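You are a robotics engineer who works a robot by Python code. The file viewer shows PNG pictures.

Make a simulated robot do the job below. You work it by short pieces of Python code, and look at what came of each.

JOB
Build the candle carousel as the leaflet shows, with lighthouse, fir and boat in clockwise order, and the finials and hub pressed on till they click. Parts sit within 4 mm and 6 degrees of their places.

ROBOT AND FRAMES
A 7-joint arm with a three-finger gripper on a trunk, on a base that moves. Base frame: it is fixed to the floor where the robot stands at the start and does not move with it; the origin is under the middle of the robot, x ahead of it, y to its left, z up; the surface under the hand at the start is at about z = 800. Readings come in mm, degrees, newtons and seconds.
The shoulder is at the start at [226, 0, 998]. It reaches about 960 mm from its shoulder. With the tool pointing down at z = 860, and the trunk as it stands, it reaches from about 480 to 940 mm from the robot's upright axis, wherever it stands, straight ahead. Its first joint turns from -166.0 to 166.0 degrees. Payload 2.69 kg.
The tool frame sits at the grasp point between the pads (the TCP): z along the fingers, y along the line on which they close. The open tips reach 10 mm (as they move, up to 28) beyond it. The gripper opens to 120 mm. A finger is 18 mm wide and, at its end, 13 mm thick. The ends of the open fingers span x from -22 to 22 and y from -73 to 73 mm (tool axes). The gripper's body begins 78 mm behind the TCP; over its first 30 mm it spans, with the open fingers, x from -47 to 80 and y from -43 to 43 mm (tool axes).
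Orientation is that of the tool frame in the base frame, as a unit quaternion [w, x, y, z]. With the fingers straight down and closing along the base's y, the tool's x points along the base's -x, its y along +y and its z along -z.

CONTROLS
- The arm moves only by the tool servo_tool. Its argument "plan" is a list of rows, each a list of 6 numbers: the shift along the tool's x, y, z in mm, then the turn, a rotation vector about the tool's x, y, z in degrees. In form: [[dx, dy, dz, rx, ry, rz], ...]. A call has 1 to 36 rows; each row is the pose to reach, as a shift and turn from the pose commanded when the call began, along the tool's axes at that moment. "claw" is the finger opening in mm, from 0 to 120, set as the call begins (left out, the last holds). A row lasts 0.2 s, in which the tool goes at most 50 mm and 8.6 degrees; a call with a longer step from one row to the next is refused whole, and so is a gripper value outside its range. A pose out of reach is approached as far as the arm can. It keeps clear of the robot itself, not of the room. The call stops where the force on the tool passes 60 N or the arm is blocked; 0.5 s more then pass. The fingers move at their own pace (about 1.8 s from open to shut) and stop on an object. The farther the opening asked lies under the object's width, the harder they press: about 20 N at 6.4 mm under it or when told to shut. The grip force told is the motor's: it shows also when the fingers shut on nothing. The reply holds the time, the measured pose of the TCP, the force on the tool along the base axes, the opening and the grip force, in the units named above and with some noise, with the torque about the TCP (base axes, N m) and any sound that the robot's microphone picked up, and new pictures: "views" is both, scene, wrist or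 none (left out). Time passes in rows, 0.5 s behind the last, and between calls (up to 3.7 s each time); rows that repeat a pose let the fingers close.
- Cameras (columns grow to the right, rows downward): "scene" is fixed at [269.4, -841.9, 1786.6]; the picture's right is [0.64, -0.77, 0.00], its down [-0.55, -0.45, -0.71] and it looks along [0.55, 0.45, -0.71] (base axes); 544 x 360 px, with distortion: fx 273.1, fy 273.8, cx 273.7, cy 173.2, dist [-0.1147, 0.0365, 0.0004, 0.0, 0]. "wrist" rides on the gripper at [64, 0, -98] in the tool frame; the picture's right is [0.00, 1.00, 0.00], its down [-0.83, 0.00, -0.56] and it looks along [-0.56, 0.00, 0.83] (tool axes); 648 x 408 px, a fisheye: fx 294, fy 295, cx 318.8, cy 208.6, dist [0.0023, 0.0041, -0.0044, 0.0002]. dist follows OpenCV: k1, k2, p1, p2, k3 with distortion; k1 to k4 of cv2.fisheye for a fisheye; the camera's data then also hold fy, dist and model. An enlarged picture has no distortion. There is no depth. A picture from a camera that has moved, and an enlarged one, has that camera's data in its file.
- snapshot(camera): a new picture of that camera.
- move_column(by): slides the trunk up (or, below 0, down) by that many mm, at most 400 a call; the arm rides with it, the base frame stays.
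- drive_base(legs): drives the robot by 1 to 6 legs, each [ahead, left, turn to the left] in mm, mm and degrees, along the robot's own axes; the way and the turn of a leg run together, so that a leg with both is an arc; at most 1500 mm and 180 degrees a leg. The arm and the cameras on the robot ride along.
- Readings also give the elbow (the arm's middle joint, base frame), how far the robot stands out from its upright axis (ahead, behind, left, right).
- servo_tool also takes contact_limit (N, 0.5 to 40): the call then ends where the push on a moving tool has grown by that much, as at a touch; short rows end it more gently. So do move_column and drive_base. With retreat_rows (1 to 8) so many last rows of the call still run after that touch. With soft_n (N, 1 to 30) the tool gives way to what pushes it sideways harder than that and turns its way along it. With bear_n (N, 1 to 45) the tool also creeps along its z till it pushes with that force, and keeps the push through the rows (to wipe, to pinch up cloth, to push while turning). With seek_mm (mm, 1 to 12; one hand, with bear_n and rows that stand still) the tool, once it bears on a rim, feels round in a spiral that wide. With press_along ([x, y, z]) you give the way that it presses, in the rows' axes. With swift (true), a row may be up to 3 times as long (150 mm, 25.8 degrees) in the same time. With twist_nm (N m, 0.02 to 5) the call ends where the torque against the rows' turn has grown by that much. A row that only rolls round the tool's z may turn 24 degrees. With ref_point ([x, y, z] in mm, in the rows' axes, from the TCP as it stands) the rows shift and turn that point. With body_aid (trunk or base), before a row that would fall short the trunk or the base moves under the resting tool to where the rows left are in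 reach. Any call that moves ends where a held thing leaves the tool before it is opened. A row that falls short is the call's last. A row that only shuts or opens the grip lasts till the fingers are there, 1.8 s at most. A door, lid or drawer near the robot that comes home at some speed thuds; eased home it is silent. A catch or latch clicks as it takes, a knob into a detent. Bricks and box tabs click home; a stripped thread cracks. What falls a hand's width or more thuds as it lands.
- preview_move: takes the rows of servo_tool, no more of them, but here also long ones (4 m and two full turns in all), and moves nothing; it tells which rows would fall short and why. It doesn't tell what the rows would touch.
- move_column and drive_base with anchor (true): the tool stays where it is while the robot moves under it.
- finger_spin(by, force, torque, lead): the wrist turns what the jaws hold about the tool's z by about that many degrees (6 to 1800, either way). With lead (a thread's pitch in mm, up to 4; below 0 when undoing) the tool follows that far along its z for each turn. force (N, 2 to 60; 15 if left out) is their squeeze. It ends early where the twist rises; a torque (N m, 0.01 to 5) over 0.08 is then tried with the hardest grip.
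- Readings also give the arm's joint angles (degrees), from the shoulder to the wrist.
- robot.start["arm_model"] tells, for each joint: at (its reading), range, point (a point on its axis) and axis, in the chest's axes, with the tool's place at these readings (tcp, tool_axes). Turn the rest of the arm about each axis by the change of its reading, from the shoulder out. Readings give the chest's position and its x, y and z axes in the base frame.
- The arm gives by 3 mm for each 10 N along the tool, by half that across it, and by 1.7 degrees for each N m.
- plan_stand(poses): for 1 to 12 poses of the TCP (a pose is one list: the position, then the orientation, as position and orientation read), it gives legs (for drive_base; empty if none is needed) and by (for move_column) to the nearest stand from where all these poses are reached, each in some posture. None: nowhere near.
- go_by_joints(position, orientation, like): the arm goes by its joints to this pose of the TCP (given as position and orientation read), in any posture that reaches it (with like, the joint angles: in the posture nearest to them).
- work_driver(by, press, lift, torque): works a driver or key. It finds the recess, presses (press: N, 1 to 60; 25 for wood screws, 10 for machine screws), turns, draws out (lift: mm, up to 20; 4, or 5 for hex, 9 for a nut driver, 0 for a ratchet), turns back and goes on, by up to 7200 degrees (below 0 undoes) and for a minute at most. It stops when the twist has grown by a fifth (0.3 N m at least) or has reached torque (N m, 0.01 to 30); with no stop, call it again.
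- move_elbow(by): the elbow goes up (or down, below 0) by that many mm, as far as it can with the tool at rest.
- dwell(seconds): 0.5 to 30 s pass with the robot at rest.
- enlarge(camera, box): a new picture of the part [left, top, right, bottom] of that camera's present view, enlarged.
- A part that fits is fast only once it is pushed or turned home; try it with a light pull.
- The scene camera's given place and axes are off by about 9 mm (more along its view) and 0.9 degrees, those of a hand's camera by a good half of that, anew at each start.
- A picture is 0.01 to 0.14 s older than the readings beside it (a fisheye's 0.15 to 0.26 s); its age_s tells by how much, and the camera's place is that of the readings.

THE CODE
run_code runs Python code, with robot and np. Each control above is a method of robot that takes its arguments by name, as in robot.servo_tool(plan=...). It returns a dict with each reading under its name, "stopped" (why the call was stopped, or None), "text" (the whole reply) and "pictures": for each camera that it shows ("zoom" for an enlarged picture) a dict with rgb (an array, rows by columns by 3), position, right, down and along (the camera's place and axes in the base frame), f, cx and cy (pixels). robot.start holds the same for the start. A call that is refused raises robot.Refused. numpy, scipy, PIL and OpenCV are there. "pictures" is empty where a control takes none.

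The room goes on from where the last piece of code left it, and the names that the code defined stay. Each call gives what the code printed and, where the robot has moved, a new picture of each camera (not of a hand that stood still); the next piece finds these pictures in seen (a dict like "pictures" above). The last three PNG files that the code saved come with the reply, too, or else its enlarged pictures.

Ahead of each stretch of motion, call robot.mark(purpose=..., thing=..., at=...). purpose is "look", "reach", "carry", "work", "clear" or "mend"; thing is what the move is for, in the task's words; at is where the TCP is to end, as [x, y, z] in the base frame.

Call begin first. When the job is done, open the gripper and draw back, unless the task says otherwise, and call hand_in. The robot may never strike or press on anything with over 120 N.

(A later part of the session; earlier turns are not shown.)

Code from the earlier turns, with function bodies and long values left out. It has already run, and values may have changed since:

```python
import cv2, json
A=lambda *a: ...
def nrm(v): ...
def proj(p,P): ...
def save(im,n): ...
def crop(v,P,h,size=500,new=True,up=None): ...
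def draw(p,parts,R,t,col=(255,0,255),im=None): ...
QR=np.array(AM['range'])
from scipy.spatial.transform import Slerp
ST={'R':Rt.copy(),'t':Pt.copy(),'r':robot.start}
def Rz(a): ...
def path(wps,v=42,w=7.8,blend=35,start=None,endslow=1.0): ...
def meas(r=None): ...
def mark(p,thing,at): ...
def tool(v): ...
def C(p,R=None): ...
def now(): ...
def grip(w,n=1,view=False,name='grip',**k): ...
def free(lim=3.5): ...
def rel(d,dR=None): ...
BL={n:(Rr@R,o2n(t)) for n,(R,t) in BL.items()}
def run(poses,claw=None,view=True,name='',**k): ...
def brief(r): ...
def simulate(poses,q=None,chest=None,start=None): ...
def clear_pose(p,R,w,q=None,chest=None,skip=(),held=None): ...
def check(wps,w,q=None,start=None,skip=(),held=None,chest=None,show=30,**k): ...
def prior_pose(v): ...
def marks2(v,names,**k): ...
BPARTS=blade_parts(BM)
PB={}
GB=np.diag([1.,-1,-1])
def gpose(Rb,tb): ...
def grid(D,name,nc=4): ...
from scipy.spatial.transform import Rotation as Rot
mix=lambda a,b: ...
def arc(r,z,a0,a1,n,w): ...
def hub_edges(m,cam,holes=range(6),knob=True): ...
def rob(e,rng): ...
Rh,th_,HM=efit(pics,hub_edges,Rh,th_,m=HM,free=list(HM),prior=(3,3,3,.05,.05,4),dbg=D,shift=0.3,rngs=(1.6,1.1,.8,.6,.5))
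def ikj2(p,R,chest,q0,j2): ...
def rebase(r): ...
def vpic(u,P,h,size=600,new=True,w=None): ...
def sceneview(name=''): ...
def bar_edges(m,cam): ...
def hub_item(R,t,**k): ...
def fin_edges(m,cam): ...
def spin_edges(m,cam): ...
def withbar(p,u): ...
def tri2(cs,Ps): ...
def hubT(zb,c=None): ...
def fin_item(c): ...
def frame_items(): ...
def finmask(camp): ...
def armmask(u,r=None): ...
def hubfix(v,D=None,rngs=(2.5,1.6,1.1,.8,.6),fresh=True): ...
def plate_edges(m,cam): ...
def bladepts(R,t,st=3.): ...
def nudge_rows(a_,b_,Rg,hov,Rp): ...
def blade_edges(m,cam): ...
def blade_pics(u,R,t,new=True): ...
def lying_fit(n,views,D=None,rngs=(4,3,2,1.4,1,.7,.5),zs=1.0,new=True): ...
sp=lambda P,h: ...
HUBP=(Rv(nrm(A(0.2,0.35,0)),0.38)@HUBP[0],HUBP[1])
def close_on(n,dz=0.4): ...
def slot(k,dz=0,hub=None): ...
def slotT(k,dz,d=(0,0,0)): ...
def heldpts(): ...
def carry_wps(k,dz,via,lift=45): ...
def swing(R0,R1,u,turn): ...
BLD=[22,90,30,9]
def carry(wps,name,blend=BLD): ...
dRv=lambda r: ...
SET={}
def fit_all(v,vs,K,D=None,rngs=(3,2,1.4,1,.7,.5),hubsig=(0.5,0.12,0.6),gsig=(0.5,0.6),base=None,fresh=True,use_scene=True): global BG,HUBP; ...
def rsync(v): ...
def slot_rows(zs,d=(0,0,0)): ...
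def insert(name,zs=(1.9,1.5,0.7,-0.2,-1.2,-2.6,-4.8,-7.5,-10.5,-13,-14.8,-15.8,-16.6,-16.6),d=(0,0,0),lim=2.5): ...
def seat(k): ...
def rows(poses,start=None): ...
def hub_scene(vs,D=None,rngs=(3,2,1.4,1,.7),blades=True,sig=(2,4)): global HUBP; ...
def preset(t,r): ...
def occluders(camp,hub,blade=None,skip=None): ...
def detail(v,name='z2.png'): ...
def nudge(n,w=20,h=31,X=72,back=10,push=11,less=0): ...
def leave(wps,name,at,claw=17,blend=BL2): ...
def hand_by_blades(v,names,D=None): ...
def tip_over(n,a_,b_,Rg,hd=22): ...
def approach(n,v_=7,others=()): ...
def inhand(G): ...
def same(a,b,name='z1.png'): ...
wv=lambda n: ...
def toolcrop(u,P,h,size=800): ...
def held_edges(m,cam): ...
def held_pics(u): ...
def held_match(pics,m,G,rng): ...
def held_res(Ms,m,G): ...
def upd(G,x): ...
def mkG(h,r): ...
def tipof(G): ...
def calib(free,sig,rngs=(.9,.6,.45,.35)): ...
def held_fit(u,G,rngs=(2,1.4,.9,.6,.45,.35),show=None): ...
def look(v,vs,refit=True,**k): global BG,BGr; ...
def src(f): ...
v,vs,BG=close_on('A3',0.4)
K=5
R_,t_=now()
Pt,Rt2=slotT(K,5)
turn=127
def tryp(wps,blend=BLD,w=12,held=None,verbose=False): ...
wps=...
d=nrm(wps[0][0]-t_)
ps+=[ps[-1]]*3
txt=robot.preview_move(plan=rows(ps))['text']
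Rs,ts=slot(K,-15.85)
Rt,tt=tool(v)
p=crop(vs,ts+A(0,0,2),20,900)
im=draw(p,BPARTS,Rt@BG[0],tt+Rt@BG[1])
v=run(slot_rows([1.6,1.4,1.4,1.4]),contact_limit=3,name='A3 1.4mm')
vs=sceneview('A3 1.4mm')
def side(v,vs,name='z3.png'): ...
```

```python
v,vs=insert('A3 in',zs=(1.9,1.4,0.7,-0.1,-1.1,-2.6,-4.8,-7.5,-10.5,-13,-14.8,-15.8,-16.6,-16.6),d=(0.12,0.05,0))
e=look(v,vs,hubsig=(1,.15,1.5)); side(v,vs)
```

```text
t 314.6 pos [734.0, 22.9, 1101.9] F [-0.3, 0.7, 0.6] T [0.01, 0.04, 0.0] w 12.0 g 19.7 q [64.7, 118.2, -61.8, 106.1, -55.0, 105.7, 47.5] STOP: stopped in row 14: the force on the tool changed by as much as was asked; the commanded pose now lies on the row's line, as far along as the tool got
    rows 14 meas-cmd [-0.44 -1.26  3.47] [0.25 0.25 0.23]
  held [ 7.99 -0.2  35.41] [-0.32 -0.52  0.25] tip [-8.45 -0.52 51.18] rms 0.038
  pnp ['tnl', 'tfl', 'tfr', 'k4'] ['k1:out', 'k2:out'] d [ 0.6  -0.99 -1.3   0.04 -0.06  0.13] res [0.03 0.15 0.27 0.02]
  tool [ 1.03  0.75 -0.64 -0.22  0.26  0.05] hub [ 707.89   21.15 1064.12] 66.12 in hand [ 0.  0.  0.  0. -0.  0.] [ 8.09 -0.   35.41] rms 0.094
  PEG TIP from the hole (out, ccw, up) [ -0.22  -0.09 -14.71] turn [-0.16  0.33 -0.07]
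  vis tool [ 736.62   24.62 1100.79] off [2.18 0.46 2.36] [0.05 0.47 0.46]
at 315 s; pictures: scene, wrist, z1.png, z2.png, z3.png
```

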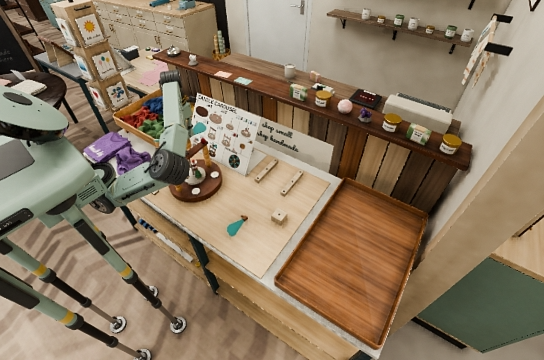

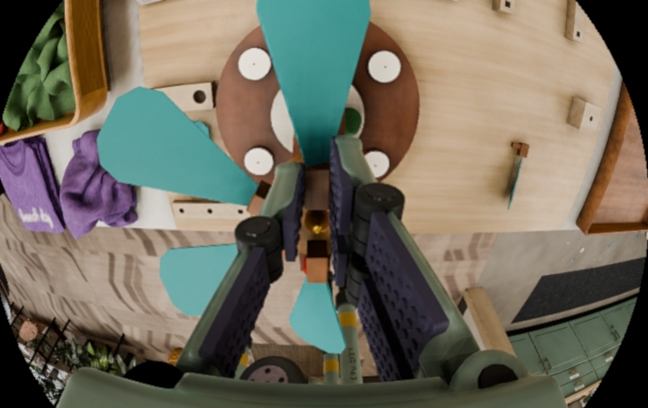

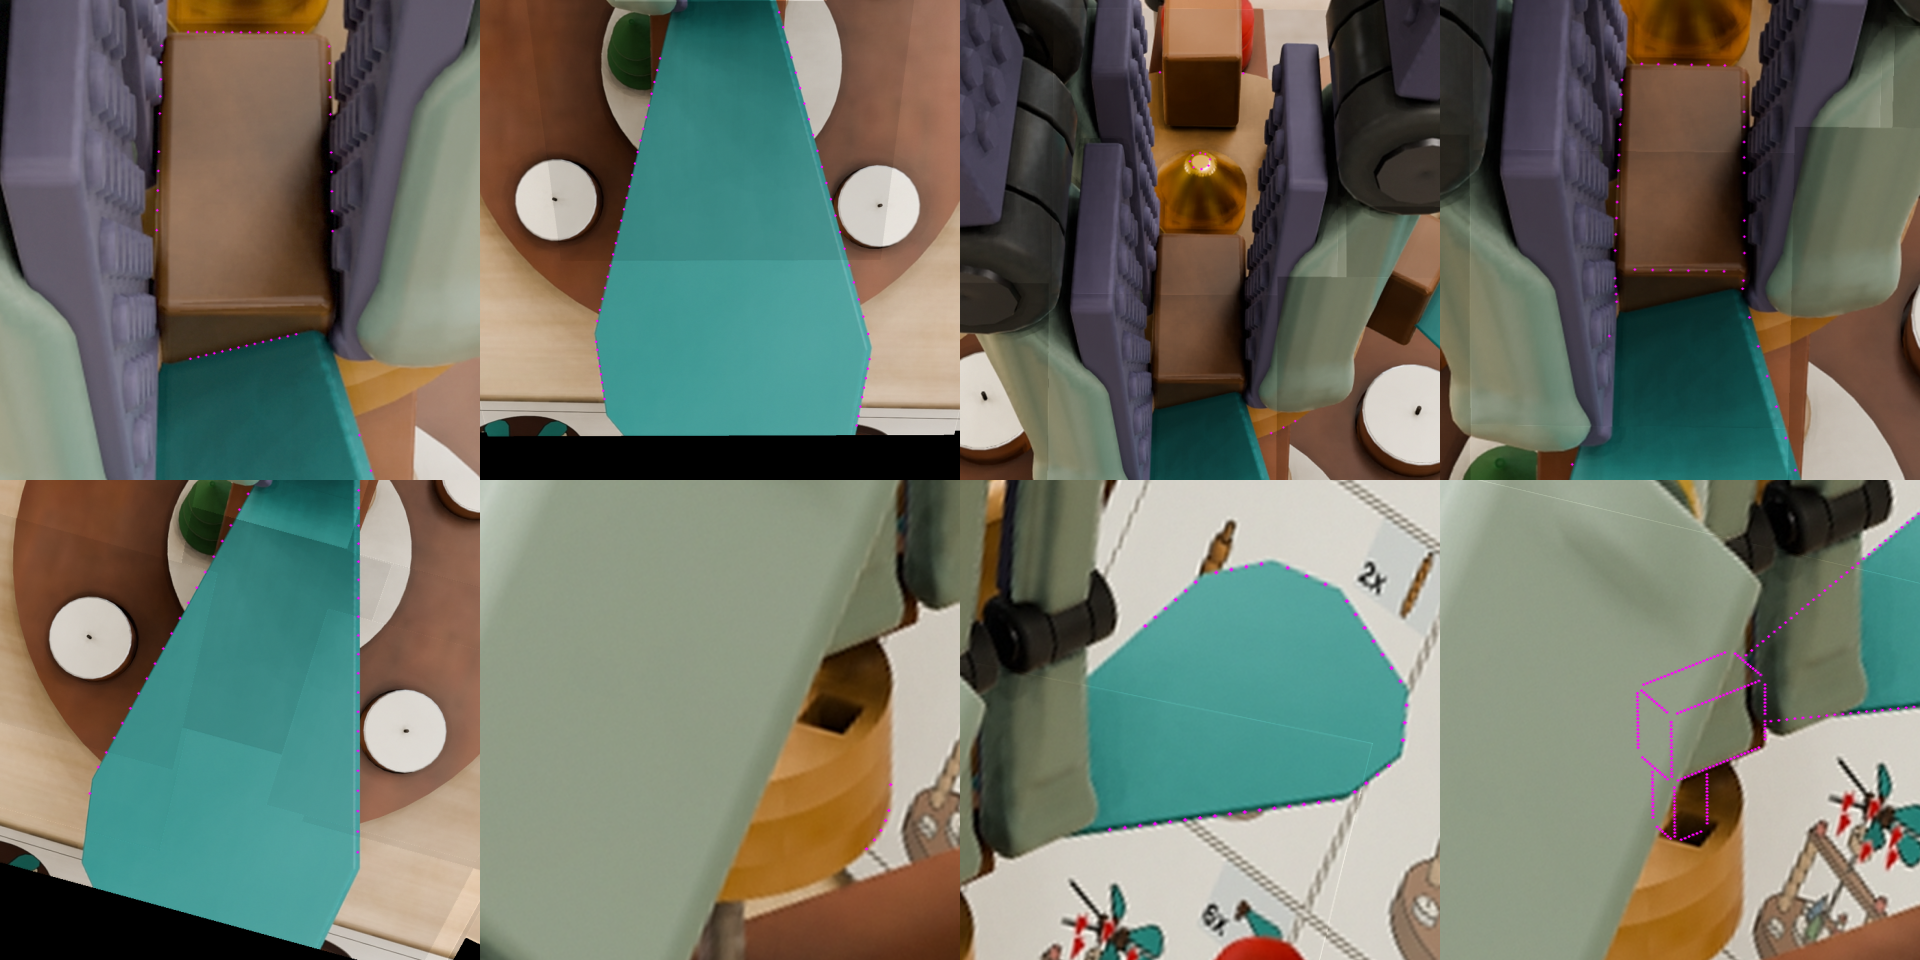

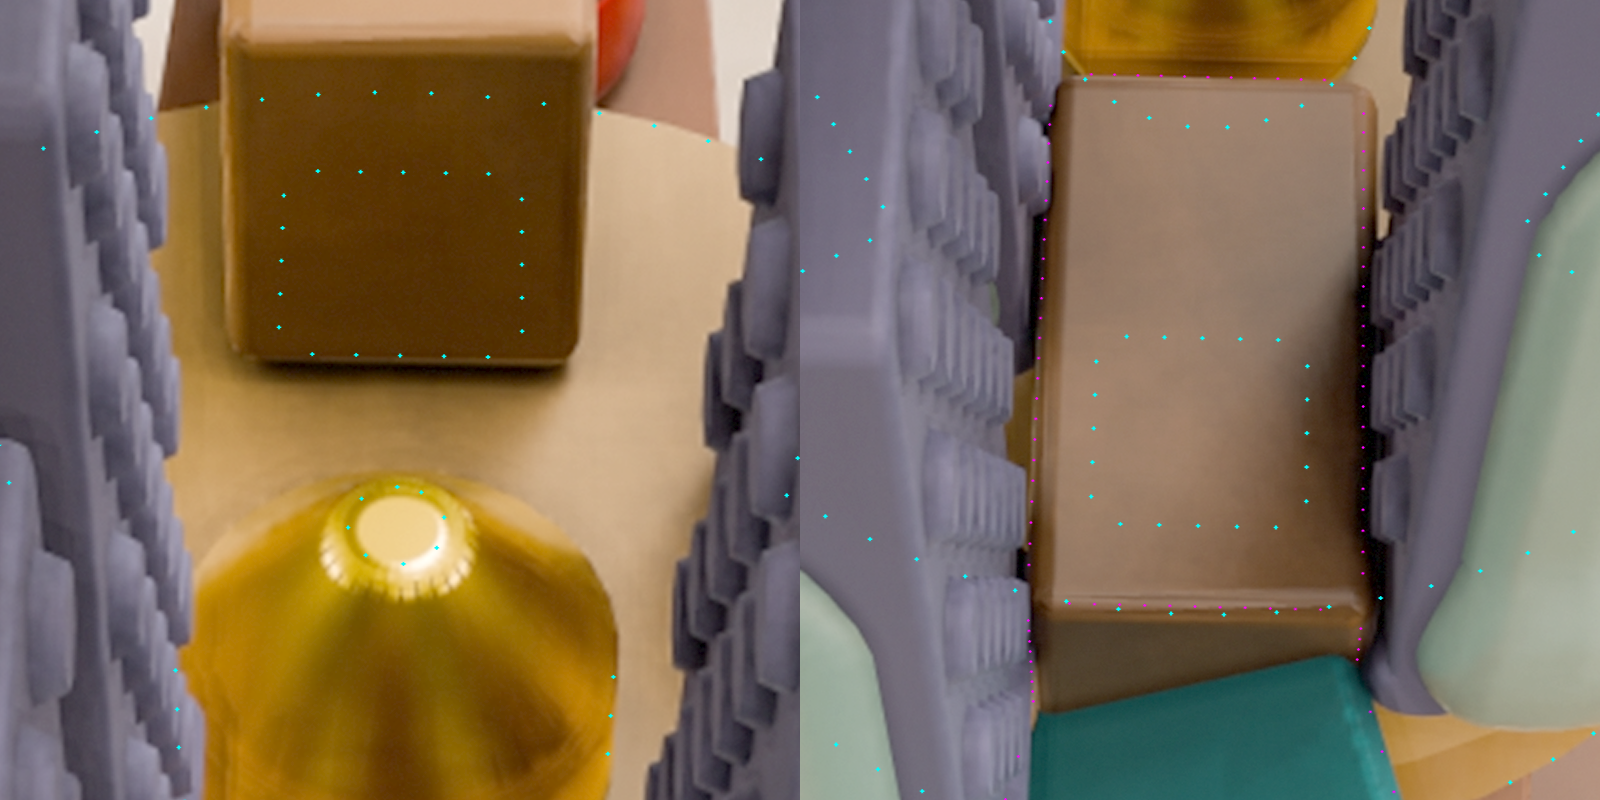

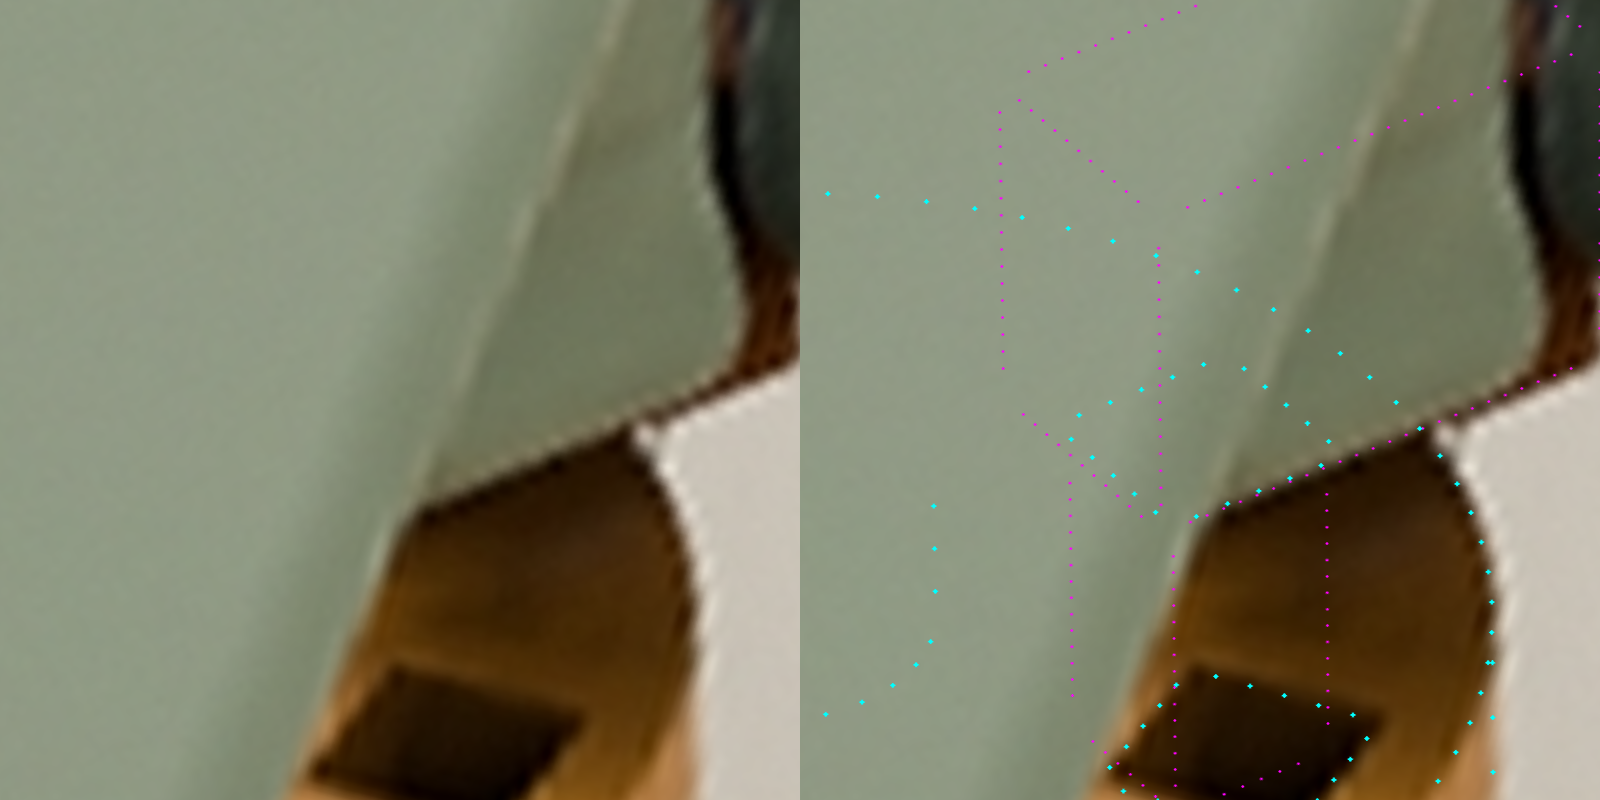

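```python
seat(K)
R_,t_=now(); ch0=np.array(ST['r']['chest position'],float); print(ch0, ST['r']['joint angles'], QR)
print(PB['B1'],BL['B1'],PB['A1'],BL['A1'])
print({k:ST['r'][k] for k in ST['r'] if k not in('pictures','text')})
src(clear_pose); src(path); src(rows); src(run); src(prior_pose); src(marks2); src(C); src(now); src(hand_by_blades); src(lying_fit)
```

```text
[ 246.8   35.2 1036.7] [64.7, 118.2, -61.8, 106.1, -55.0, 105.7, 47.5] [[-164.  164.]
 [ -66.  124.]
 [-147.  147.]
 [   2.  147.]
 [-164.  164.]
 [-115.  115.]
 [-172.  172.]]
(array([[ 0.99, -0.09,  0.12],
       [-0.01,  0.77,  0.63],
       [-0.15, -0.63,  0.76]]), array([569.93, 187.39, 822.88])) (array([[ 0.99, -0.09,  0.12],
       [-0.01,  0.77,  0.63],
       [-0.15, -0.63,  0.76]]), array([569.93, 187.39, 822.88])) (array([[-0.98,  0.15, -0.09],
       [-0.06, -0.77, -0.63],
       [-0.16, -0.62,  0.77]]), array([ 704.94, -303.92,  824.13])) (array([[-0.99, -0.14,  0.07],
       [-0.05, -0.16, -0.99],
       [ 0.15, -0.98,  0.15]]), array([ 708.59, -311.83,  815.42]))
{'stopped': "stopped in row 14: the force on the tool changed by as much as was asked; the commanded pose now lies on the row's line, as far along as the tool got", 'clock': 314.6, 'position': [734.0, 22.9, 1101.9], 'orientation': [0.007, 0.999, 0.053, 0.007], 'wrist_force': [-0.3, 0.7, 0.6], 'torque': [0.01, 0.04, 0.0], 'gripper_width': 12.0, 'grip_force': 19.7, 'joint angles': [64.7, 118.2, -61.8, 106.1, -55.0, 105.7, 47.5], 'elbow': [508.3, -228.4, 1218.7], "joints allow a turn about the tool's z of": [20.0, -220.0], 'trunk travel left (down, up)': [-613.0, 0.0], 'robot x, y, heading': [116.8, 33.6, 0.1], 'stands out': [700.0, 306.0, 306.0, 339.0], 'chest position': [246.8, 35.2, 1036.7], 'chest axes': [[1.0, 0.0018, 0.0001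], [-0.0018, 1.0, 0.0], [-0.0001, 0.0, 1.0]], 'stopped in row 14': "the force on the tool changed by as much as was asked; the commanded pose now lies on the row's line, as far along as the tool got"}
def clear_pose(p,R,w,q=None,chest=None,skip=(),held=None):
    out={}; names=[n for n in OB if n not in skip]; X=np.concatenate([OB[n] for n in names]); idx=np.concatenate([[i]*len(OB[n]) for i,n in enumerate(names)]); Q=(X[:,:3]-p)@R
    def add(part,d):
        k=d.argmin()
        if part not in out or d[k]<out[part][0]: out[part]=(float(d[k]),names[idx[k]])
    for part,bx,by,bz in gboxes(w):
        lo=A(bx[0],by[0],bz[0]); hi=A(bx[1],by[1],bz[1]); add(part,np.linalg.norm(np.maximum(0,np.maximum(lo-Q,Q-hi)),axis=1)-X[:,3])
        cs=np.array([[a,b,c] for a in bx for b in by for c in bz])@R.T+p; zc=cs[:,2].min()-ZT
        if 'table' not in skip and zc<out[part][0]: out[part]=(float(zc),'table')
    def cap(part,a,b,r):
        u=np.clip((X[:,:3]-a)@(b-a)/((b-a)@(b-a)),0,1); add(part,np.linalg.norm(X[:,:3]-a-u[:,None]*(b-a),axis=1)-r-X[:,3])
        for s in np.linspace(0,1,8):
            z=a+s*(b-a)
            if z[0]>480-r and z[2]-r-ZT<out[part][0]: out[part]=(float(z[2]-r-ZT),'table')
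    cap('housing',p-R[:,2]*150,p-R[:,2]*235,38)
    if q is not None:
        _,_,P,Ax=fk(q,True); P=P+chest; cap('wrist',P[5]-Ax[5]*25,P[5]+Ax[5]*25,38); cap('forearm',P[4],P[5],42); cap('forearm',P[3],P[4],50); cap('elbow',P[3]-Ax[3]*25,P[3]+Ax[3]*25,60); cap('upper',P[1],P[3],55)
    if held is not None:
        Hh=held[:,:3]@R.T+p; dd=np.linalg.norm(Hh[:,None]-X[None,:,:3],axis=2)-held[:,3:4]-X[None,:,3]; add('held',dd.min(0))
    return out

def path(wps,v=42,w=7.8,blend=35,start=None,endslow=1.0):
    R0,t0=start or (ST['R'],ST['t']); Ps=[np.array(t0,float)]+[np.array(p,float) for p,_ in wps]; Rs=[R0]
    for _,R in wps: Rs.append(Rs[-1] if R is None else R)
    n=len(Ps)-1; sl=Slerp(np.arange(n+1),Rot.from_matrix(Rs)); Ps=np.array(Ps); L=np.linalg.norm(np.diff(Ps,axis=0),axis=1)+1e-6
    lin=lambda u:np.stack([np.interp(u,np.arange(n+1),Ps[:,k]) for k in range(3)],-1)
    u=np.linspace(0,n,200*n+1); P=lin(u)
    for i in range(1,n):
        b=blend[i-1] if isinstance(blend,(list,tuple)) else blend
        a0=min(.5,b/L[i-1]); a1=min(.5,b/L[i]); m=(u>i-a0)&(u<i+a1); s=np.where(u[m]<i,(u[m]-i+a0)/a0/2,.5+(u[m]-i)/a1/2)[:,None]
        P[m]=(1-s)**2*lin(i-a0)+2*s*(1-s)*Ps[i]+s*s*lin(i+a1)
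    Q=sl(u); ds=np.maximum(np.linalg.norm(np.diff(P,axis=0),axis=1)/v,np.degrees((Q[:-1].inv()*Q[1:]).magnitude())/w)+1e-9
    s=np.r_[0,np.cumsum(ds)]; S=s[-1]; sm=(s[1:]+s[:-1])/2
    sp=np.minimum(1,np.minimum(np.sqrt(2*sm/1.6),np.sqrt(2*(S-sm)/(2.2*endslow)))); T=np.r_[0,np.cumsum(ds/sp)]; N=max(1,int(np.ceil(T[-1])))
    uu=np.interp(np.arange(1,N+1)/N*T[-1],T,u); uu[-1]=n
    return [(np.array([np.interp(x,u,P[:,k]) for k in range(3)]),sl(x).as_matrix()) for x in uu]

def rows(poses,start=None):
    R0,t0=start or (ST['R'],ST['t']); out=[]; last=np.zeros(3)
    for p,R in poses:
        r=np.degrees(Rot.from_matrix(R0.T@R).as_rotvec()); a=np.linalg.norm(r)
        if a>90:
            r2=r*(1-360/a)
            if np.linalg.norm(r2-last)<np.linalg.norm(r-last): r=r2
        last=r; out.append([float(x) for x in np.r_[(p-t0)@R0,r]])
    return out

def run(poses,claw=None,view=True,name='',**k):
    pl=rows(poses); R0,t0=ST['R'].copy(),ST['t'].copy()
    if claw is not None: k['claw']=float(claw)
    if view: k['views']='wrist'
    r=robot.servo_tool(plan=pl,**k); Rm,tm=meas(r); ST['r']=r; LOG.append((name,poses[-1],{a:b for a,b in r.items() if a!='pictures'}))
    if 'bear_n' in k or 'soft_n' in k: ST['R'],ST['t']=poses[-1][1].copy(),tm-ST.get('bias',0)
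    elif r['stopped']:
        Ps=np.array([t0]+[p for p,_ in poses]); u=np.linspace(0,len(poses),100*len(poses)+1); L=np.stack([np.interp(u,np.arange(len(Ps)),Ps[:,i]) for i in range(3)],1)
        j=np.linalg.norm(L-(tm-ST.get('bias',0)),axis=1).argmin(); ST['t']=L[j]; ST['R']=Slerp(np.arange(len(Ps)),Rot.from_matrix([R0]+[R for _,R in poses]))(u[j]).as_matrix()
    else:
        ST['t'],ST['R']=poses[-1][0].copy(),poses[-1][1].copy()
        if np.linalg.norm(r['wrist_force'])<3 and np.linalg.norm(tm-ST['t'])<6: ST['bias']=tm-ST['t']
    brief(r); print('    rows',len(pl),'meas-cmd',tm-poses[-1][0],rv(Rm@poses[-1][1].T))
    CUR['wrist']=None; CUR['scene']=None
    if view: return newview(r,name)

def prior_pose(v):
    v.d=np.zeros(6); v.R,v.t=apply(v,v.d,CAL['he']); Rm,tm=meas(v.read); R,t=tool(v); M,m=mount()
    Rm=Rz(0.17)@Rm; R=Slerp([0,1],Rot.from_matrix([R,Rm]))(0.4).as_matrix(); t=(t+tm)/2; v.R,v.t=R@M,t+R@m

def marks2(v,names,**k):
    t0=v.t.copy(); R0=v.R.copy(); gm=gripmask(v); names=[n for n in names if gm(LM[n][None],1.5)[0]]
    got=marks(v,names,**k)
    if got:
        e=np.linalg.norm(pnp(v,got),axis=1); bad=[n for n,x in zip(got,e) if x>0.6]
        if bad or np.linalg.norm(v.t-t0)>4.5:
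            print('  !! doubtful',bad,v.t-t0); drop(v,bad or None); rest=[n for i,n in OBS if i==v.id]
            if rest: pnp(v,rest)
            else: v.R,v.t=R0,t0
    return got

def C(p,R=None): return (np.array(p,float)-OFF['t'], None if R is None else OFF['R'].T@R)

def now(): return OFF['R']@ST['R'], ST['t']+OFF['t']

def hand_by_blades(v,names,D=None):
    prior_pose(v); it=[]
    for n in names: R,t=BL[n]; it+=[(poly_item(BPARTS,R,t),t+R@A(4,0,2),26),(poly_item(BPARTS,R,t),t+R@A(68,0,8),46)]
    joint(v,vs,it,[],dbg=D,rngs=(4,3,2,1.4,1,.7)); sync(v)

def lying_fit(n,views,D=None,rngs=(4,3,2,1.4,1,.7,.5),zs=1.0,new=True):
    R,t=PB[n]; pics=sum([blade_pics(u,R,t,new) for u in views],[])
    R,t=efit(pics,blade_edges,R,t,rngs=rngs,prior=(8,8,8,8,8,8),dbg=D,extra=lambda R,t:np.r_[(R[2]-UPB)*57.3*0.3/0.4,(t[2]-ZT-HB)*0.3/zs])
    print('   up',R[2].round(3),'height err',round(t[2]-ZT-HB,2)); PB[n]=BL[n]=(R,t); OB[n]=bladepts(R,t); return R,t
at 315 s; pictures: none, as the robot has not moved
```

```python
def seq2(s,sy=0):
    ch=ch0-A(s,-sy,0); lift=(t_+A(0,0,50),R_); q=simulate(path([lift],start=(R_,t_)))[-1][0]; st=(R_,lift[0]-A(s,-sy,0)); segs=[]
    pB,RB=gpose(*PB['B1']); hovB=pB-RB[:,2]*22
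    segs.append(('toB1',[(A(min(st[1][0],560),150,1130),swing(R_,RB,.35,-7)),(pB-RB[:,2]*90,RB),(hovB,RB),(pB,RB)],20,None,('B1',)))
    P4,R4=slotT(4,5); 
    segs.append(('B1>4',[(pB+A(0,0,45),RB),(A(545,170,1130),swing(RB,R4,.5,-54)),(P4+A(-60,10,45),swing(RB,R4,.95,-54)),(P4+A(0,0,18),R4),(slotT(4,-15)[0],R4)],12,heldpts(),('B1','hub')))
    a,b,Rn,f=nudge('A1',less=14,h=28,w=17,back=8)
    segs.append(('toA1',[(P4+A(0,0,25),R4),(A(740,-250,1080),swing(R4,Rn,.6,-123)),(a+A(0,0,50),Rn),(a,Rn),(b,Rn)],17,None,('A1','hub')))
    pA,RA=gpose(*PB['A1'])
    segs.append(('atA1',[(pA-RA[:,2]*22,RA),(pA,RA)],17,None,('A1',)))
    P3,R3=slotT(3,5)
    segs.append(('A1>3',[(pA+A(0,0,45),RA),(A(700,-250,1080),swing(RA,R3,.5,63)),(P3+A(-10,-60,24),swing(RA,R3,.93,63)),(P3+A(0,0,18),R3),(slotT(3,-5)[0],R3)],12,heldpts(),('A1','hub')))
    out=[]
    for n,w,wd,held,skip in segs:
        print(n,end=' '); q,st=check(w,wd,q=q,start=st,held=held,skip=skip,chest=ch,blend=40,show=50); out.append((n,w))
    return out
for s in (120,180,240):
    print('--- back',s); SEQ=seq2(s)
```

```text
--- back 120
toB1  rows 13 err 20.1 q [   8.  110. -108.  103.  -67.  108.   86.] margin [102.   0.  39.  40.  97.   0.  86.] maxstep 9.0 elbow [ 570.   21. 1150.]
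    {'elbow': (-6, 's2', 12), 'forearm': (-4, 's1', 12), 'finger': (2, 'table', 12), 'body': (13, 'cloth', 12), 'camera': (14, 'crate', 10), 'upper': (23, 's2', 12), 'link': (26, 'cloth', 12), 'knuckle': (27, 'cloth', 10)}
B1>4  rows 16 err 7.7 q [ 52. 117. -73.  84. -65. 108.  94.] margin [108.   0.  40.  41.  98.   0.  68.] maxstep 8.0 elbow [ 447. -194. 1210.]
    {'held': (1, 's1', 6), 'elbow': (1, 's2', 0), 'finger': (3, 's5', 15), 'forearm': (4, 's1', 0), 'camera': (15, 'crate', 0), 'body': (19, 'cloth', 0), 'link': (30, 'cloth', 0), 'upper': (30, 's2', 0), 'knuckle': (34, 's2', 15)}
toA1  rows 21 err 0.2 q [  80.  116. -124.   73.  -27.   77.  144.] margin [ 84.   1.  23.  36. 100.   0.  28.] maxstep 12.0 elbow [ 315. -287. 1174.]
    {'finger': (2, 's5', 0), 'knuckle': (41, 's2', 0)}
atA1  rows 5 err 0.1 q [  71.  104. -122.   52.  -21.   90.  141.] margin [ 85.  10.  23.  49. 137.  23.  29.] maxstep 10.0 elbow [ 372. -289. 1106.]
    {'finger': (4, 'table', 4), 'knuckle': (31, 'table', 4), 'link': (43, 'table', 4)}
A1>3  rows 15 err 0.0 q [ 58. 122. -74.  89. -57. 105. 154.] margin [ 93.   0.  25.  50. 107.   6.  18.] maxstep 9.0 elbow [ 414. -200. 1238.]
    {'finger': (2, 's2', 14), 'held': (6, 's2', 14), 'knuckle': (39, 'table', 0)}
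--- back 180
toB1  rows 13 err 21.8 q [   6.  111. -113.   92.  -69.  108.   76.] margin [103.   0.  34.  48.  95.   0.  96.] maxstep 8.0 elbow [ 510.   34. 1151.]
    {'finger': (2, 'table', 12), 'body': (13, 'cloth', 12), 'camera': (14, 'crate', 10), 'forearm': (24, 's1', 12), 'link': (26, 'cloth', 12), 'knuckle': (27, 'cloth', 10), 'elbow': (27, 's2', 12)}
B1>4  rows 16 err 13.5 q [ 43. 118. -80.  69. -68. 108.  86.] margin [117.   0.  35.  52.  96.   0.  77.] maxstep 8.0 elbow [ 422. -154. 1210.]
    {'held': (1, 's1', 6), 'finger': (3, 's5', 15), 'camera': (15, 'crate', 0), 'body': (19, 'cloth', 0), 'link': (30, 'cloth', 0), 'forearm': (31, 's1', 0), 'elbow': (33, 's2', 0), 'knuckle': (34, 's2', 15)}
toA1  rows 21 err 47.0 q [  62.  118. -147.   59.   -8.   79.  135.] margin [102.   0.   0.   6.  97.   0.  37.] maxstep 25.0 elbow [ 340. -248. 1180.]
    {'finger': (2, 's5', 0), 'knuckle': (41, 's2', 0)}
atA1  rows 5 err 0.1 q [  52.   99. -144.   24.   -2.  100.  135.] margin [103.   8.   1.  18. 157.  12.  37.] maxstep 19.0 elbow [ 403. -237. 1066.]
    {'finger': (4, 'table', 4), 'knuckle': (31, 'table', 4), 'link': (43, 'table', 4)}
A1>3  rows 15 err 0.2 q [ 48. 122. -81.  75. -61. 106. 147.] margin [108.   0.   2.  22. 103.   6.  25.] maxstep 21.0 elbow [ 394. -166. 1233.]
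    {'finger': (2, 's2', 14), 'held': (6, 's2', 14), 'knuckle': (39, 'table', 0)}
--- back 240
toB1  rows 13 err 22.1 q [   2.  110. -118.   79.  -71.  108.   65.] margin [103.   0.  29.  48.  93.   0. 107.] maxstep 9.0 elbow [ 451.   57. 1146.]
    {'finger': (2, 'table', 12), 'body': (13, 'cloth', 12), 'camera': (14, 'crate', 10), 'link': (26, 'cloth', 12), 'knuckle': (27, 'cloth', 10)}
B1>4  rows 16 err 18.2 q [ 30. 118. -88.  48. -71. 110.  75.] margin [127.   0.  30.  41.  92.   0.  85.] maxstep 10.0 elbow [ 400.  -94. 1204.]
    {'held': (1, 's1', 6), 'finger': (3, 's5', 15), 'camera': (15, 'crate', 0), 'body': (19, 'cloth', 0), 'link': (30, 'cloth', 0), 'knuckle': (34, 's2', 15)}
toA1  rows 21 err 66.3 q [  44.   94. -147.    2.  -11.  115.  135.] margin [118.   1.   0.   0.  91.   0.  37.] maxstep 30.0 elbow [ 382. -200. 1034.]
    {'finger': (2, 's5', 0), 'knuckle': (41, 's2', 0)}
atA1  rows 5 err 35.9 q [ 44.  90. -94.   4. -51. 106. 139.] margin [114.  27.   1.   0. 113.   8.  30.] maxstep 42.0 elbow [ 389. -191. 1035.]
    {'finger': (4, 'table', 4), 'knuckle': (31, 'table', 4), 'link': (43, 'table', 4)}
A1>3  rows 15 err 33.8 q [ 36. 122. -91.  57. -63. 107. 138.] margin [119.   0.   2.   2.  88.   1.  29.] maxstep 38.0 elbow [ 374. -116. 1228.]
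    {'finger': (2, 's2', 14), 'held': (6, 's2', 14), 'knuckle': (39, 'table', 0)}
at 315 s; pictures: none, as the robot has not moved
```

```python
def sl(R0,R1,u): return Slerp([0,1],Rot.from_matrix([R0,R1]))(u).as_matrix()
def seq2(s,sy=0,show=50):
    ch=ch0-A(s,-sy,0); lift=(t_+A(0,0,50),R_); q=simulate(path([lift],start=(R_,t_)))[-1][0]; st=(R_,lift[0]-A(s,-sy,0)); segs=[]
    pB,RB=gpose(*PB['B1']); hovB=pB-RB[:,2]*22
    segs.append(('toB1',[(A(535,200,1140),R_),(A(560,225,960),sl(R_,RB,.6)),(hovB,RB),(pB,RB)],20,None,('B1',)))
    P4,R4=slotT(4,5); Rup=swing(RB,R4,1,-54); Rmid=Rz(-40)@GB
    segs.append(('B1>4',[(pB+A(-5,10,45),RB),(A(520,215,990),sl(RB,Rz(20)@GB,.6)),(A(520,190,1170),Rz(10)@GB),(P4+A(-30,20,50),Rz(-45)@GB),(P4+A(0,0,18),R4),(slotT(4,-15)[0],R4)],12,heldpts(),('B1','hub')))
    a,b,Rn,f=nudge('A1',less=14,h=28,w=17,back=8)
    segs.append(('toA1',[(P4+A(0,0,25),R4),(A(720,-250,1080),swing(R4,Rn,.6,-123)),(a+A(0,0,50),Rn),(a,Rn),(b,Rn)],17,None,('A1','hub')))
    pA,RA=gpose(*PB['A1'])
    segs.append(('atA1',[(pA-RA[:,2]*22,RA),(pA,RA)],17,None,('A1',)))
    P3,R3=slotT(3,5)
    segs.append(('A1>3',[(pA+A(0,0,45),RA),(A(700,-250,1080),swing(RA,R3,.5,63)),(P3+A(-10,-60,24),swing(RA,R3,.93,63)),(P3+A(0,0,18),R3),(slotT(3,-5)[0],R3)],12,heldpts(),('A1','hub')))
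    out=[]
    for n,w,wd,held,skip in segs:
        print(n,end=' '); q,st=check(w,wd,q=q,start=st,held=held,skip=skip,chest=ch,blend=40,show=show); out.append((n,w))
    return out
print(GB, sl(R_,Rz(6)@GB,.5).round(2))
for s,sy in ((160,-100),(190,-100),(200,-150),(160,-200)):
    print('--- back',s,'left',sy); SEQ=seq2(s,sy)
```

```text
[[ 1.  0.  0.]
 [ 0. -1.  0.]
 [ 0.  0. -1.]] [[ 0.99  0.11  0.01]
 [ 0.11 -0.99 -0.01]
 [ 0.    0.01 -1.  ]]
--- back 160 left -100
toB1  rows 16 err 0.2 q [  -8.  105. -111.   79.  -68.  113.   79.] margin [102.   0.  36.  47.  96.   0.  91.] maxstep 7.0 elbow [ 529.   19. 1120.]
    {'elbow': (-9, 's2', 15), 'forearm': (0, 's1', 15), 'finger': (2, 'table', 15), 'body': (13, 'cloth', 15), 'camera': (14, 'crate', 14), 'upper': (17, 's2', 15), 'link': (26, 'cloth', 15), 'knuckle': (28, 'table', 15)}
B1>4  rows 20 err 0.0 q [ 35. 119. -80.  74. -65. 107.  98.] margin [129.   0.  36.  47.  97.   0.  74.] maxstep 7.0 elbow [ 460. -216. 1219.]
    {'elbow': (-4, 's2', 0), 'finger': (3, 's5', 19), 'held': (6, 's5', 19), 'forearm': (6, 's1', 0), 'camera': (16, 'crate', 0), 'body': (18, 'cloth', 0), 'upper': (23, 's2', 0), 'link': (29, 'cloth', 0), 'knuckle': (34, 's2', 19)}
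toA1  rows 21 err 0.2 q [  82.  107. -105.   85.  -44.   75.  166.] margin [ 82.   2.  42.  50. 100.   0.   6.] maxstep 6.0 elbow [ 272. -402. 1136.]
    {'finger': (2, 's5', 0), 'knuckle': (41, 's2', 0)}
atA1  rows 5 err 0.1 q [  73.   98. -103.   68.  -37.   82.  160.] margin [ 83.  18.  42.  64. 121.  31.   7.] maxstep 7.0 elbow [ 323. -397. 1080.]
    {'finger': (4, 'table', 4), 'knuckle': (31, 'table', 4), 'link': (43, 'table', 4)}
A1>3  rows 15 err 0.2 q [ 40. 122. -79.  79. -60. 106. 160.] margin [ 91.   0.  44.  64. 104.   6.   9.] maxstep 5.0 elbow [ 440. -231. 1234.]
    {'finger': (2, 's2', 14), 'held': (6, 's2', 14), 'knuckle': (39, 'table', 0)}
--- back 190 left -100
toB1  rows 16 err 0.2 q [ -10.  105. -113.   73.  -69.  113.   74.] margin [103.   0.  34.  48.  95.   0.  96.] maxstep 8.0 elbow [ 497.   28. 1119.]
    {'finger': (2, 'table', 15), 'body': (13, 'cloth', 15), 'camera': (14, 'crate', 14), 'elbow': (20, 's2', 15), 'forearm': (21, 's1', 15), 'link': (26, 'cloth', 15), 'knuckle': (28, 'table', 15), 'upper': (43, 's2', 15)}
B1>4  rows 20 err 0.0 q [ 30. 119. -83.  65. -67. 108.  94.] margin [134.   0.  33.  52.  95.   0.  78.] maxstep 7.0 elbow [ 444. -193. 1215.]
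    {'finger': (3, 's5', 19), 'held': (6, 's5', 19), 'camera': (16, 'crate', 0), 'body': (18, 'cloth', 0), 'elbow': (24, 's2', 0), 'forearm': (27, 's1', 0), 'link': (29, 'cloth', 0), 'knuckle': (34, 's2', 19), 'upper': (49, 's2', 0)}
toA1  rows 21 err 0.2 q [  73.  115. -119.   79.  -31.   71.  158.] margin [91.  2. 28. 35. 98.  0. 14.] maxstep 8.0 elbow [ 286. -374. 1173.]
    {'finger': (2, 's5', 0), 'knuckle': (41, 's2', 0)}
atA1  rows 5 err 0.1 q [  65.  104. -116.   60.  -24.   81.  153.] margin [ 92.  10.  29.  57. 134.  33.  15.] maxstep 8.0 elbow [ 334. -372. 1107.]
    {'finger': (4, 'table', 4), 'knuckle': (31, 'table', 4), 'link': (43, 'table', 4)}
A1>3  rows 15 err 0.2 q [ 35. 122. -82.  72. -61. 106. 156.] margin [ 99.   0.  31.  54. 103.   5.  16.] maxstep 8.0 elbow [ 424. -211. 1231.]
    {'finger': (2, 's2', 14), 'held': (6, 's2', 14), 'knuckle': (39, 'table', 0)}
--- back 200 left -150
toB1  rows 17 err 0.2 q [ -21.  105. -121.   58.  -66.  113.   67.] margin [103.   0.  26.  48.  96.   0.  97.] maxstep 12.0 elbow [ 465.   39. 1113.]
    {'finger': (2, 'table', 16), 'body': (13, 'cloth', 16), 'camera': (14, 'crate', 15), 'link': (26, 'cloth', 16), 'knuckle': (28, 'table', 16), 'forearm': (44, 's1', 16), 'elbow': (48, 's2', 16)}
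B1>4  rows 20 err 0.0 q [ 22. 119. -85.  60. -68. 108.  96.] margin [141.   0.  23.  51.  96.   0.  76.] maxstep 9.0 elbow [ 451. -201. 1212.]
    {'finger': (3, 's5', 19), 'held': (6, 's5', 19), 'camera': (16, 'crate', 0), 'body': (18, 'cloth', 0), 'link': (29, 'cloth', 0), 'knuckle': (34, 's2', 19), 'forearm': (49, 's1', 0)}
toA1  rows 21 err 0.2 q [  73.  114. -114.   85.  -35.   68.  166.] margin [91.  3. 33. 38. 96.  0.  6.] maxstep 8.0 elbow [ 278. -425. 1170.]
    {'finger': (2, 's5', 0), 'knuckle': (41, 's2', 0)}
atA1  rows 5 err 0.1 q [  66.  103. -111.   68.  -28.   76.  160.] margin [ 92.  11.  34.  65. 130.  38.   7.] maxstep 7.0 elbow [ 322. -424. 1105.]
    {'finger': (4, 'table', 4), 'knuckle': (31, 'table', 4), 'link': (43, 'table', 4)}
A1>3  rows 15 err 0.2 q [ 27. 122. -85.  67. -63. 107. 159.] margin [ 98.   0.  36.  57. 101.   5.  10.] maxstep 7.0 elbow [ 434. -221. 1229.]
    {'finger': (2, 's2', 14), 'held': (6, 's2', 14), 'knuckle': (39, 'table', 0)}
--- back 160 left -200
toB1  rows 18 err 0.2 q [ -29.  105. -125.   54.  -60.  113.   70.] margin [103.   0.  22.  47.  98.   0.  92.] maxstep 14.0 elbow [ 480.   32. 1113.]
    {'finger': (2, 'table', 17), 'body': (13, 'cloth', 17), 'camera': (14, 'crate', 16), 'link': (26, 'cloth', 17), 'knuckle': (28, 'table', 17), 'elbow': (31, 's2', 17), 'forearm': (34, 's1', 17)}
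B1>4  rows 20 err 0.1 q [ 22. 119. -82.  68. -66. 108. 106.] margin [132.   0.  18.  51.  98.   0.  66.] maxstep 13.0 elbow [ 490. -247. 1216.]
    {'finger': (3, 's5', 19), 'held': (6, 's5', 19), 'camera': (16, 'crate', 0), 'body': (18, 'cloth', 0), 'link': (29, 'cloth', 0), 'knuckle': (34, 's2', 19), 'elbow': (35, 's2', 0), 'forearm': (39, 's1', 0)}
toA1  rows 21 err 1.7 q [  75.  123. -118.  100.  -28.   58.  166.] margin [87.  0. 29. 47. 98.  2.  6.] maxstep 10.0 elbow [ 298. -456. 1220.]
    {'finger': (2, 's5', 0), 'knuckle': (41, 's2', 0)}
atA1  rows 5 err 0.1 q [  70.  111. -116.   85.  -22.   65.  161.] margin [ 89.   2.  30.  49. 137.  49.   7.] maxstep 6.0 elbow [ 332. -476. 1152.]
    {'finger': (4, 'table', 4), 'knuckle': (31, 'table', 4), 'link': (43, 'table', 4)}
A1>3  rows 15 err 10.0 q [ 25. 124. -84.  73. -58. 105. 166.] margin [ 93.   0.  32.  61. 104.   5.   6.] maxstep 7.0 elbow [ 470. -260. 1241.]
    {'finger': (2, 's2', 14), 'held': (6, 's2', 14), 'knuckle': (39, 'table', 0)}
at 315 s; pictures: none, as the robot has not moved
```

```python
def prevseq(SEQ,s,sy):
    sh=A(s,-sy,0); ps=[C(t_+A(0,0,50),R_)]
    for n,w in SEQ: ps+=[C(p+sh,R) for p,R in w]
    # turn per row is accumulated from the start pose
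    return len(ps),robot.preview_move(plan=rows(ps)[:36])['text']
for s,sy in ((220,-110),(240,-100),(230,-130)):
    print('--- back',s,'left',sy); SEQ=seq2(s,sy,show=70); 
    try: print(prevseq(SEQ,s,sy))
    except Exception as ex: print(ex)
```

```text
--- back 220 left -110
toB1  rows 16 err 0.2 q [ -14.  105. -117.   63.  -70.  113.   67.] margin [103.   0.  30.  48.  94.   0. 101.] maxstep 11.0 elbow [ 461.   41. 1114.]
    {'finger': (2, 'table', 15), 'body': (13, 'cloth', 15), 'camera': (14, 'crate', 14), 'link': (26, 'cloth', 15), 'knuckle': (28, 'table', 15), 'forearm': (46, 's1', 15), 'box': (50, 'cloth', 15), 'elbow': (54, 's2', 15), 'housing': (61, 'cloth', 15)}
B1>4  rows 20 err 0.0 q [ 23. 118. -87.  55. -69. 109.  89.] margin [141.   0.  28.  46.  95.   0.  83.] maxstep 9.0 elbow [ 430. -168. 1210.]
    {'finger': (3, 's5', 19), 'held': (6, 's5', 19), 'camera': (16, 'crate', 0), 'body': (18, 'cloth', 0), 'link': (29, 'cloth', 0), 'knuckle': (34, 's2', 19), 'forearm': (51, 's1', 0), 'box': (56, 'cloth', 0), 'elbow': (57, 's2', 0), 'housing': (67, 'cloth', 0)}
toA1  rows 21 err 8.4 q [  61.  122. -137.   74.  -13.   68.  149.] margin [103.   0.   0.  21.  95.   0.  23.] maxstep 20.0 elbow [ 305. -342. 1203.]
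    {'finger': (2, 's5', 0), 'knuckle': (41, 's2', 0), 'link': (59, 'table', 20)}
atA1  rows 5 err 0.1 q [  55.  108. -133.   52.   -7.   81.  146.] margin [104.   4.  11.  49. 152.  33.  24.] maxstep 9.0 elbow [ 348. -346. 1126.]
    {'finger': (4, 'table', 4), 'knuckle': (31, 'table', 4), 'link': (43, 'table', 4), 'body': (60, 'rblock', 4)}
A1>3  rows 15 err 0.2 q [ 29. 122. -87.  62. -63. 107. 152.] margin [109.   0.  14.  44. 101.   5.  20.] maxstep 10.0 elbow [ 411. -190. 1228.]
    {'finger': (2, 's2', 14), 'held': (6, 's2', 14), 'knuckle': (39, 'table', 0), 'link': (50, 'table', 0), 'body': (66, 'rblock', 0)}
(23, 'would fall short: row 13 (row 13: joint 2, 6 at its end (1 is at the shoulder); short by 68.0 mm and 19.0 degrees; another posture of the arm reaches the last pose; with body_aid the robot looks for a place from which the rows are in reach)')
--- back 240 left -100
toB1  rows 16 err 0.2 q [ -14.  105. -118.   60.  -71.  113.   63.] margin [103.   0.  29.  48.  92.   0. 104.] maxstep 11.0 elbow [ 442.   50. 1111.]
    {'finger': (2, 'table', 15), 'body': (13, 'cloth', 15), 'camera': (14, 'crate', 14), 'link': (26, 'cloth', 15), 'knuckle': (28, 'table', 15), 'box': (50, 'cloth', 15), 'forearm': (60, 's1', 15), 'housing': (61, 'cloth', 15)}
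B1>4  rows 20 err 0.1 q [ 20. 119. -91.  47. -69. 109.  84.] margin [143.   0.  26.  37.  93.   0.  88.] maxstep 9.0 elbow [ 416. -140. 1209.]
    {'finger': (3, 's5', 19), 'held': (6, 's5', 19), 'camera': (16, 'crate', 0), 'body': (18, 'cloth', 0), 'link': (29, 'cloth', 0), 'knuckle': (34, 's2', 19), 'box': (56, 'cloth', 0), 'forearm': (64, 's1', 0), 'housing': (67, 'cloth', 0)}
toA1  rows 21 err 46.9 q [  54.  122. -147.   67.   -5.   71.  143.] margin [110.   0.   0.   2.  94.   0.  29.] maxstep 21.0 elbow [ 314. -312. 1200.]
    {'finger': (2, 's5', 0), 'knuckle': (41, 's2', 0), 'link': (59, 'table', 20)}
atA1  rows 5 err 0.2 q [  48.  106. -143.   41.    1.   87.  142.] margin [111.   4.   1.  38. 160.  27.  29.] maxstep 11.0 elbow [ 359. -314. 1110.]
    {'finger': (4, 'table', 4), 'knuckle': (31, 'table', 4), 'link': (43, 'table', 4), 'body': (60, 'rblock', 4)}
A1>3  rows 15 err 0.2 q [ 26. 122. -90.  56. -63. 107. 148.] margin [116.   0.   2.  30. 101.   4.  24.] maxstep 21.0 elbow [ 398. -167. 1226.]
    {'finger': (2, 's2', 14), 'held': (6, 's2', 14), 'knuckle': (39, 'table', 0), 'link': (50, 'table', 0), 'body': (66, 'rblock', 0)}
(23, 'would fall short: row 13, 14 (row 13: joint 2, 6 at its end (1 is at the shoulder); short by 147.0 mm and 42.0 degrees; another posture of the arm reaches the last pose; with body_aid the robot looks for a place from which the rows are in reach)')
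--- back 230 left -130
toB1  rows 17 err 0.1 q [ -19.  105. -122.   55.  -68.  113.   63.] margin [103.   0.  25.  48.  94.   0. 102.] maxstep 12.0 elbow [ 440.   51. 1110.]
    {'finger': (2, 'table', 16), 'body': (13, 'cloth', 16), 'camera': (14, 'crate', 15), 'link': (26, 'cloth', 16), 'knuckle': (28, 'table', 16), 'box': (50, 'cloth', 16), 'housing': (61, 'cloth', 16), 'forearm': (62, 's1', 16)}
B1>4  rows 20 err 0.1 q [ 19. 118. -89.  50. -69. 109.  88.] margin [143.   0.  22.  40.  94.   0.  84.] maxstep 10.0 elbow [ 428. -163. 1209.]
    {'finger': (3, 's5', 19), 'held': (6, 's5', 19), 'camera': (16, 'crate', 0), 'body': (18, 'cloth', 0), 'link': (29, 'cloth', 0), 'knuckle': (34, 's2', 19), 'box': (56, 'cloth', 0), 'housing': (67, 'cloth', 0), 'forearm': (67, 's1', 0)}
toA1  rows 21 err 10.5 q [  59.  122. -136.   75.  -14.   67.  151.] margin [105.   0.   0.  20.  94.   0.  21.] maxstep 17.0 elbow [ 301. -358. 1204.]
    {'finger': (2, 's5', 0), 'knuckle': (41, 's2', 0), 'link': (59, 'table', 20)}
atA1  rows 5 err 0.1 q [  54.  108. -132.   54.   -8.   79.  148.] margin [105.   4.  12.  51. 151.  35.  22.] maxstep 9.0 elbow [ 343. -362. 1128.]
    {'finger': (4, 'table', 4), 'knuckle': (31, 'table', 4), 'link': (43, 'table', 4), 'body': (60, 'rblock', 4)}
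A1>3  rows 15 err 0.2 q [ 24. 122. -89.  58. -64. 108. 152.] margin [110.   0.  15.  43. 100.   4.  20.] maxstep 10.0 elbow [ 411. -188. 1226.]
    {'finger': (2, 's2', 14), 'held': (6, 's2', 14), 'knuckle': (39, 'table', 0), 'link': (50, 'table', 0), 'body': (66, 'rblock', 0)}
(23, 'would fall short: row 13 (row 13: joint 2, 6 at its end (1 is at the shoulder); short by 98.0 mm and 29.0 degrees; another posture of the arm reaches the last pose; with body_aid the robot looks for a place from which the rows are in reach)')
at 315 s; pictures: scene, wrist
```

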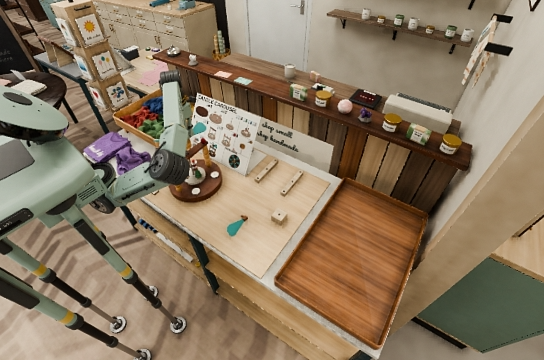

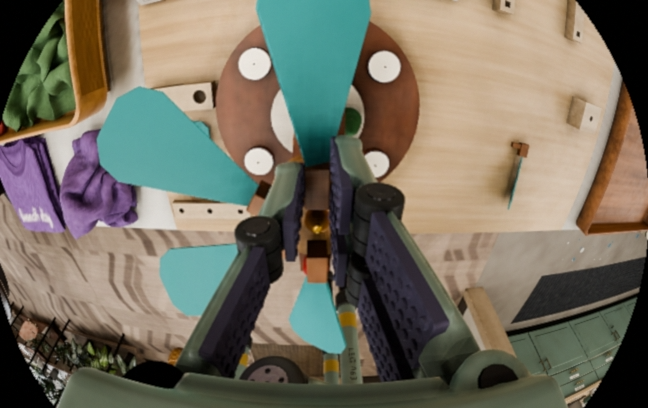

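```python
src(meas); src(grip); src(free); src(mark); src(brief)
R_,t_=now()
mark('clear','blade',t_+A(0,0,50)); grip(17); free()
ps=[rel([0,0,5])]+path([C(t_+A(0,0,50),R_)],v=30)
v=run(ps,name='A3 clear'); free()
```

```text
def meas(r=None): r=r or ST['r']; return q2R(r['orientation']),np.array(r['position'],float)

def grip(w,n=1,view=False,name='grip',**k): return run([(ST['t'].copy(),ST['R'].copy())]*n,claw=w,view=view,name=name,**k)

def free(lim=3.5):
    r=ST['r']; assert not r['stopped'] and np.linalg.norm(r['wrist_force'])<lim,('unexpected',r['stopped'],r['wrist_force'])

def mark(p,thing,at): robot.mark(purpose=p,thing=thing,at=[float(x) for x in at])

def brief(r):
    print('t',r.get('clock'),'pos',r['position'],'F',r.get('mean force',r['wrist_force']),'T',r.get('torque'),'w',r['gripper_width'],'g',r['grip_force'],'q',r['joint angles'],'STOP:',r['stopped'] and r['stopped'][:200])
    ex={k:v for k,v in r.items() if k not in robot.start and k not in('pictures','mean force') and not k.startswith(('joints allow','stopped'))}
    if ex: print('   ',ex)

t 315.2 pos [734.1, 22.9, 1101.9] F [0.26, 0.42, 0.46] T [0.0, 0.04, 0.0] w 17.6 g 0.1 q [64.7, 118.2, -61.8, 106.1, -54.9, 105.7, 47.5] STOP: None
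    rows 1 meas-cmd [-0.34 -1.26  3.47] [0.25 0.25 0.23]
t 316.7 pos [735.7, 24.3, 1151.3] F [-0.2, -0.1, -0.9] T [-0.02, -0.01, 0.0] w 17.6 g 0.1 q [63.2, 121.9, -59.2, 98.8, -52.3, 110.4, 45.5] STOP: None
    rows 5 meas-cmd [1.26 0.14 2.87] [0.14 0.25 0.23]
at 317 s; pictures: scene, wrist
```

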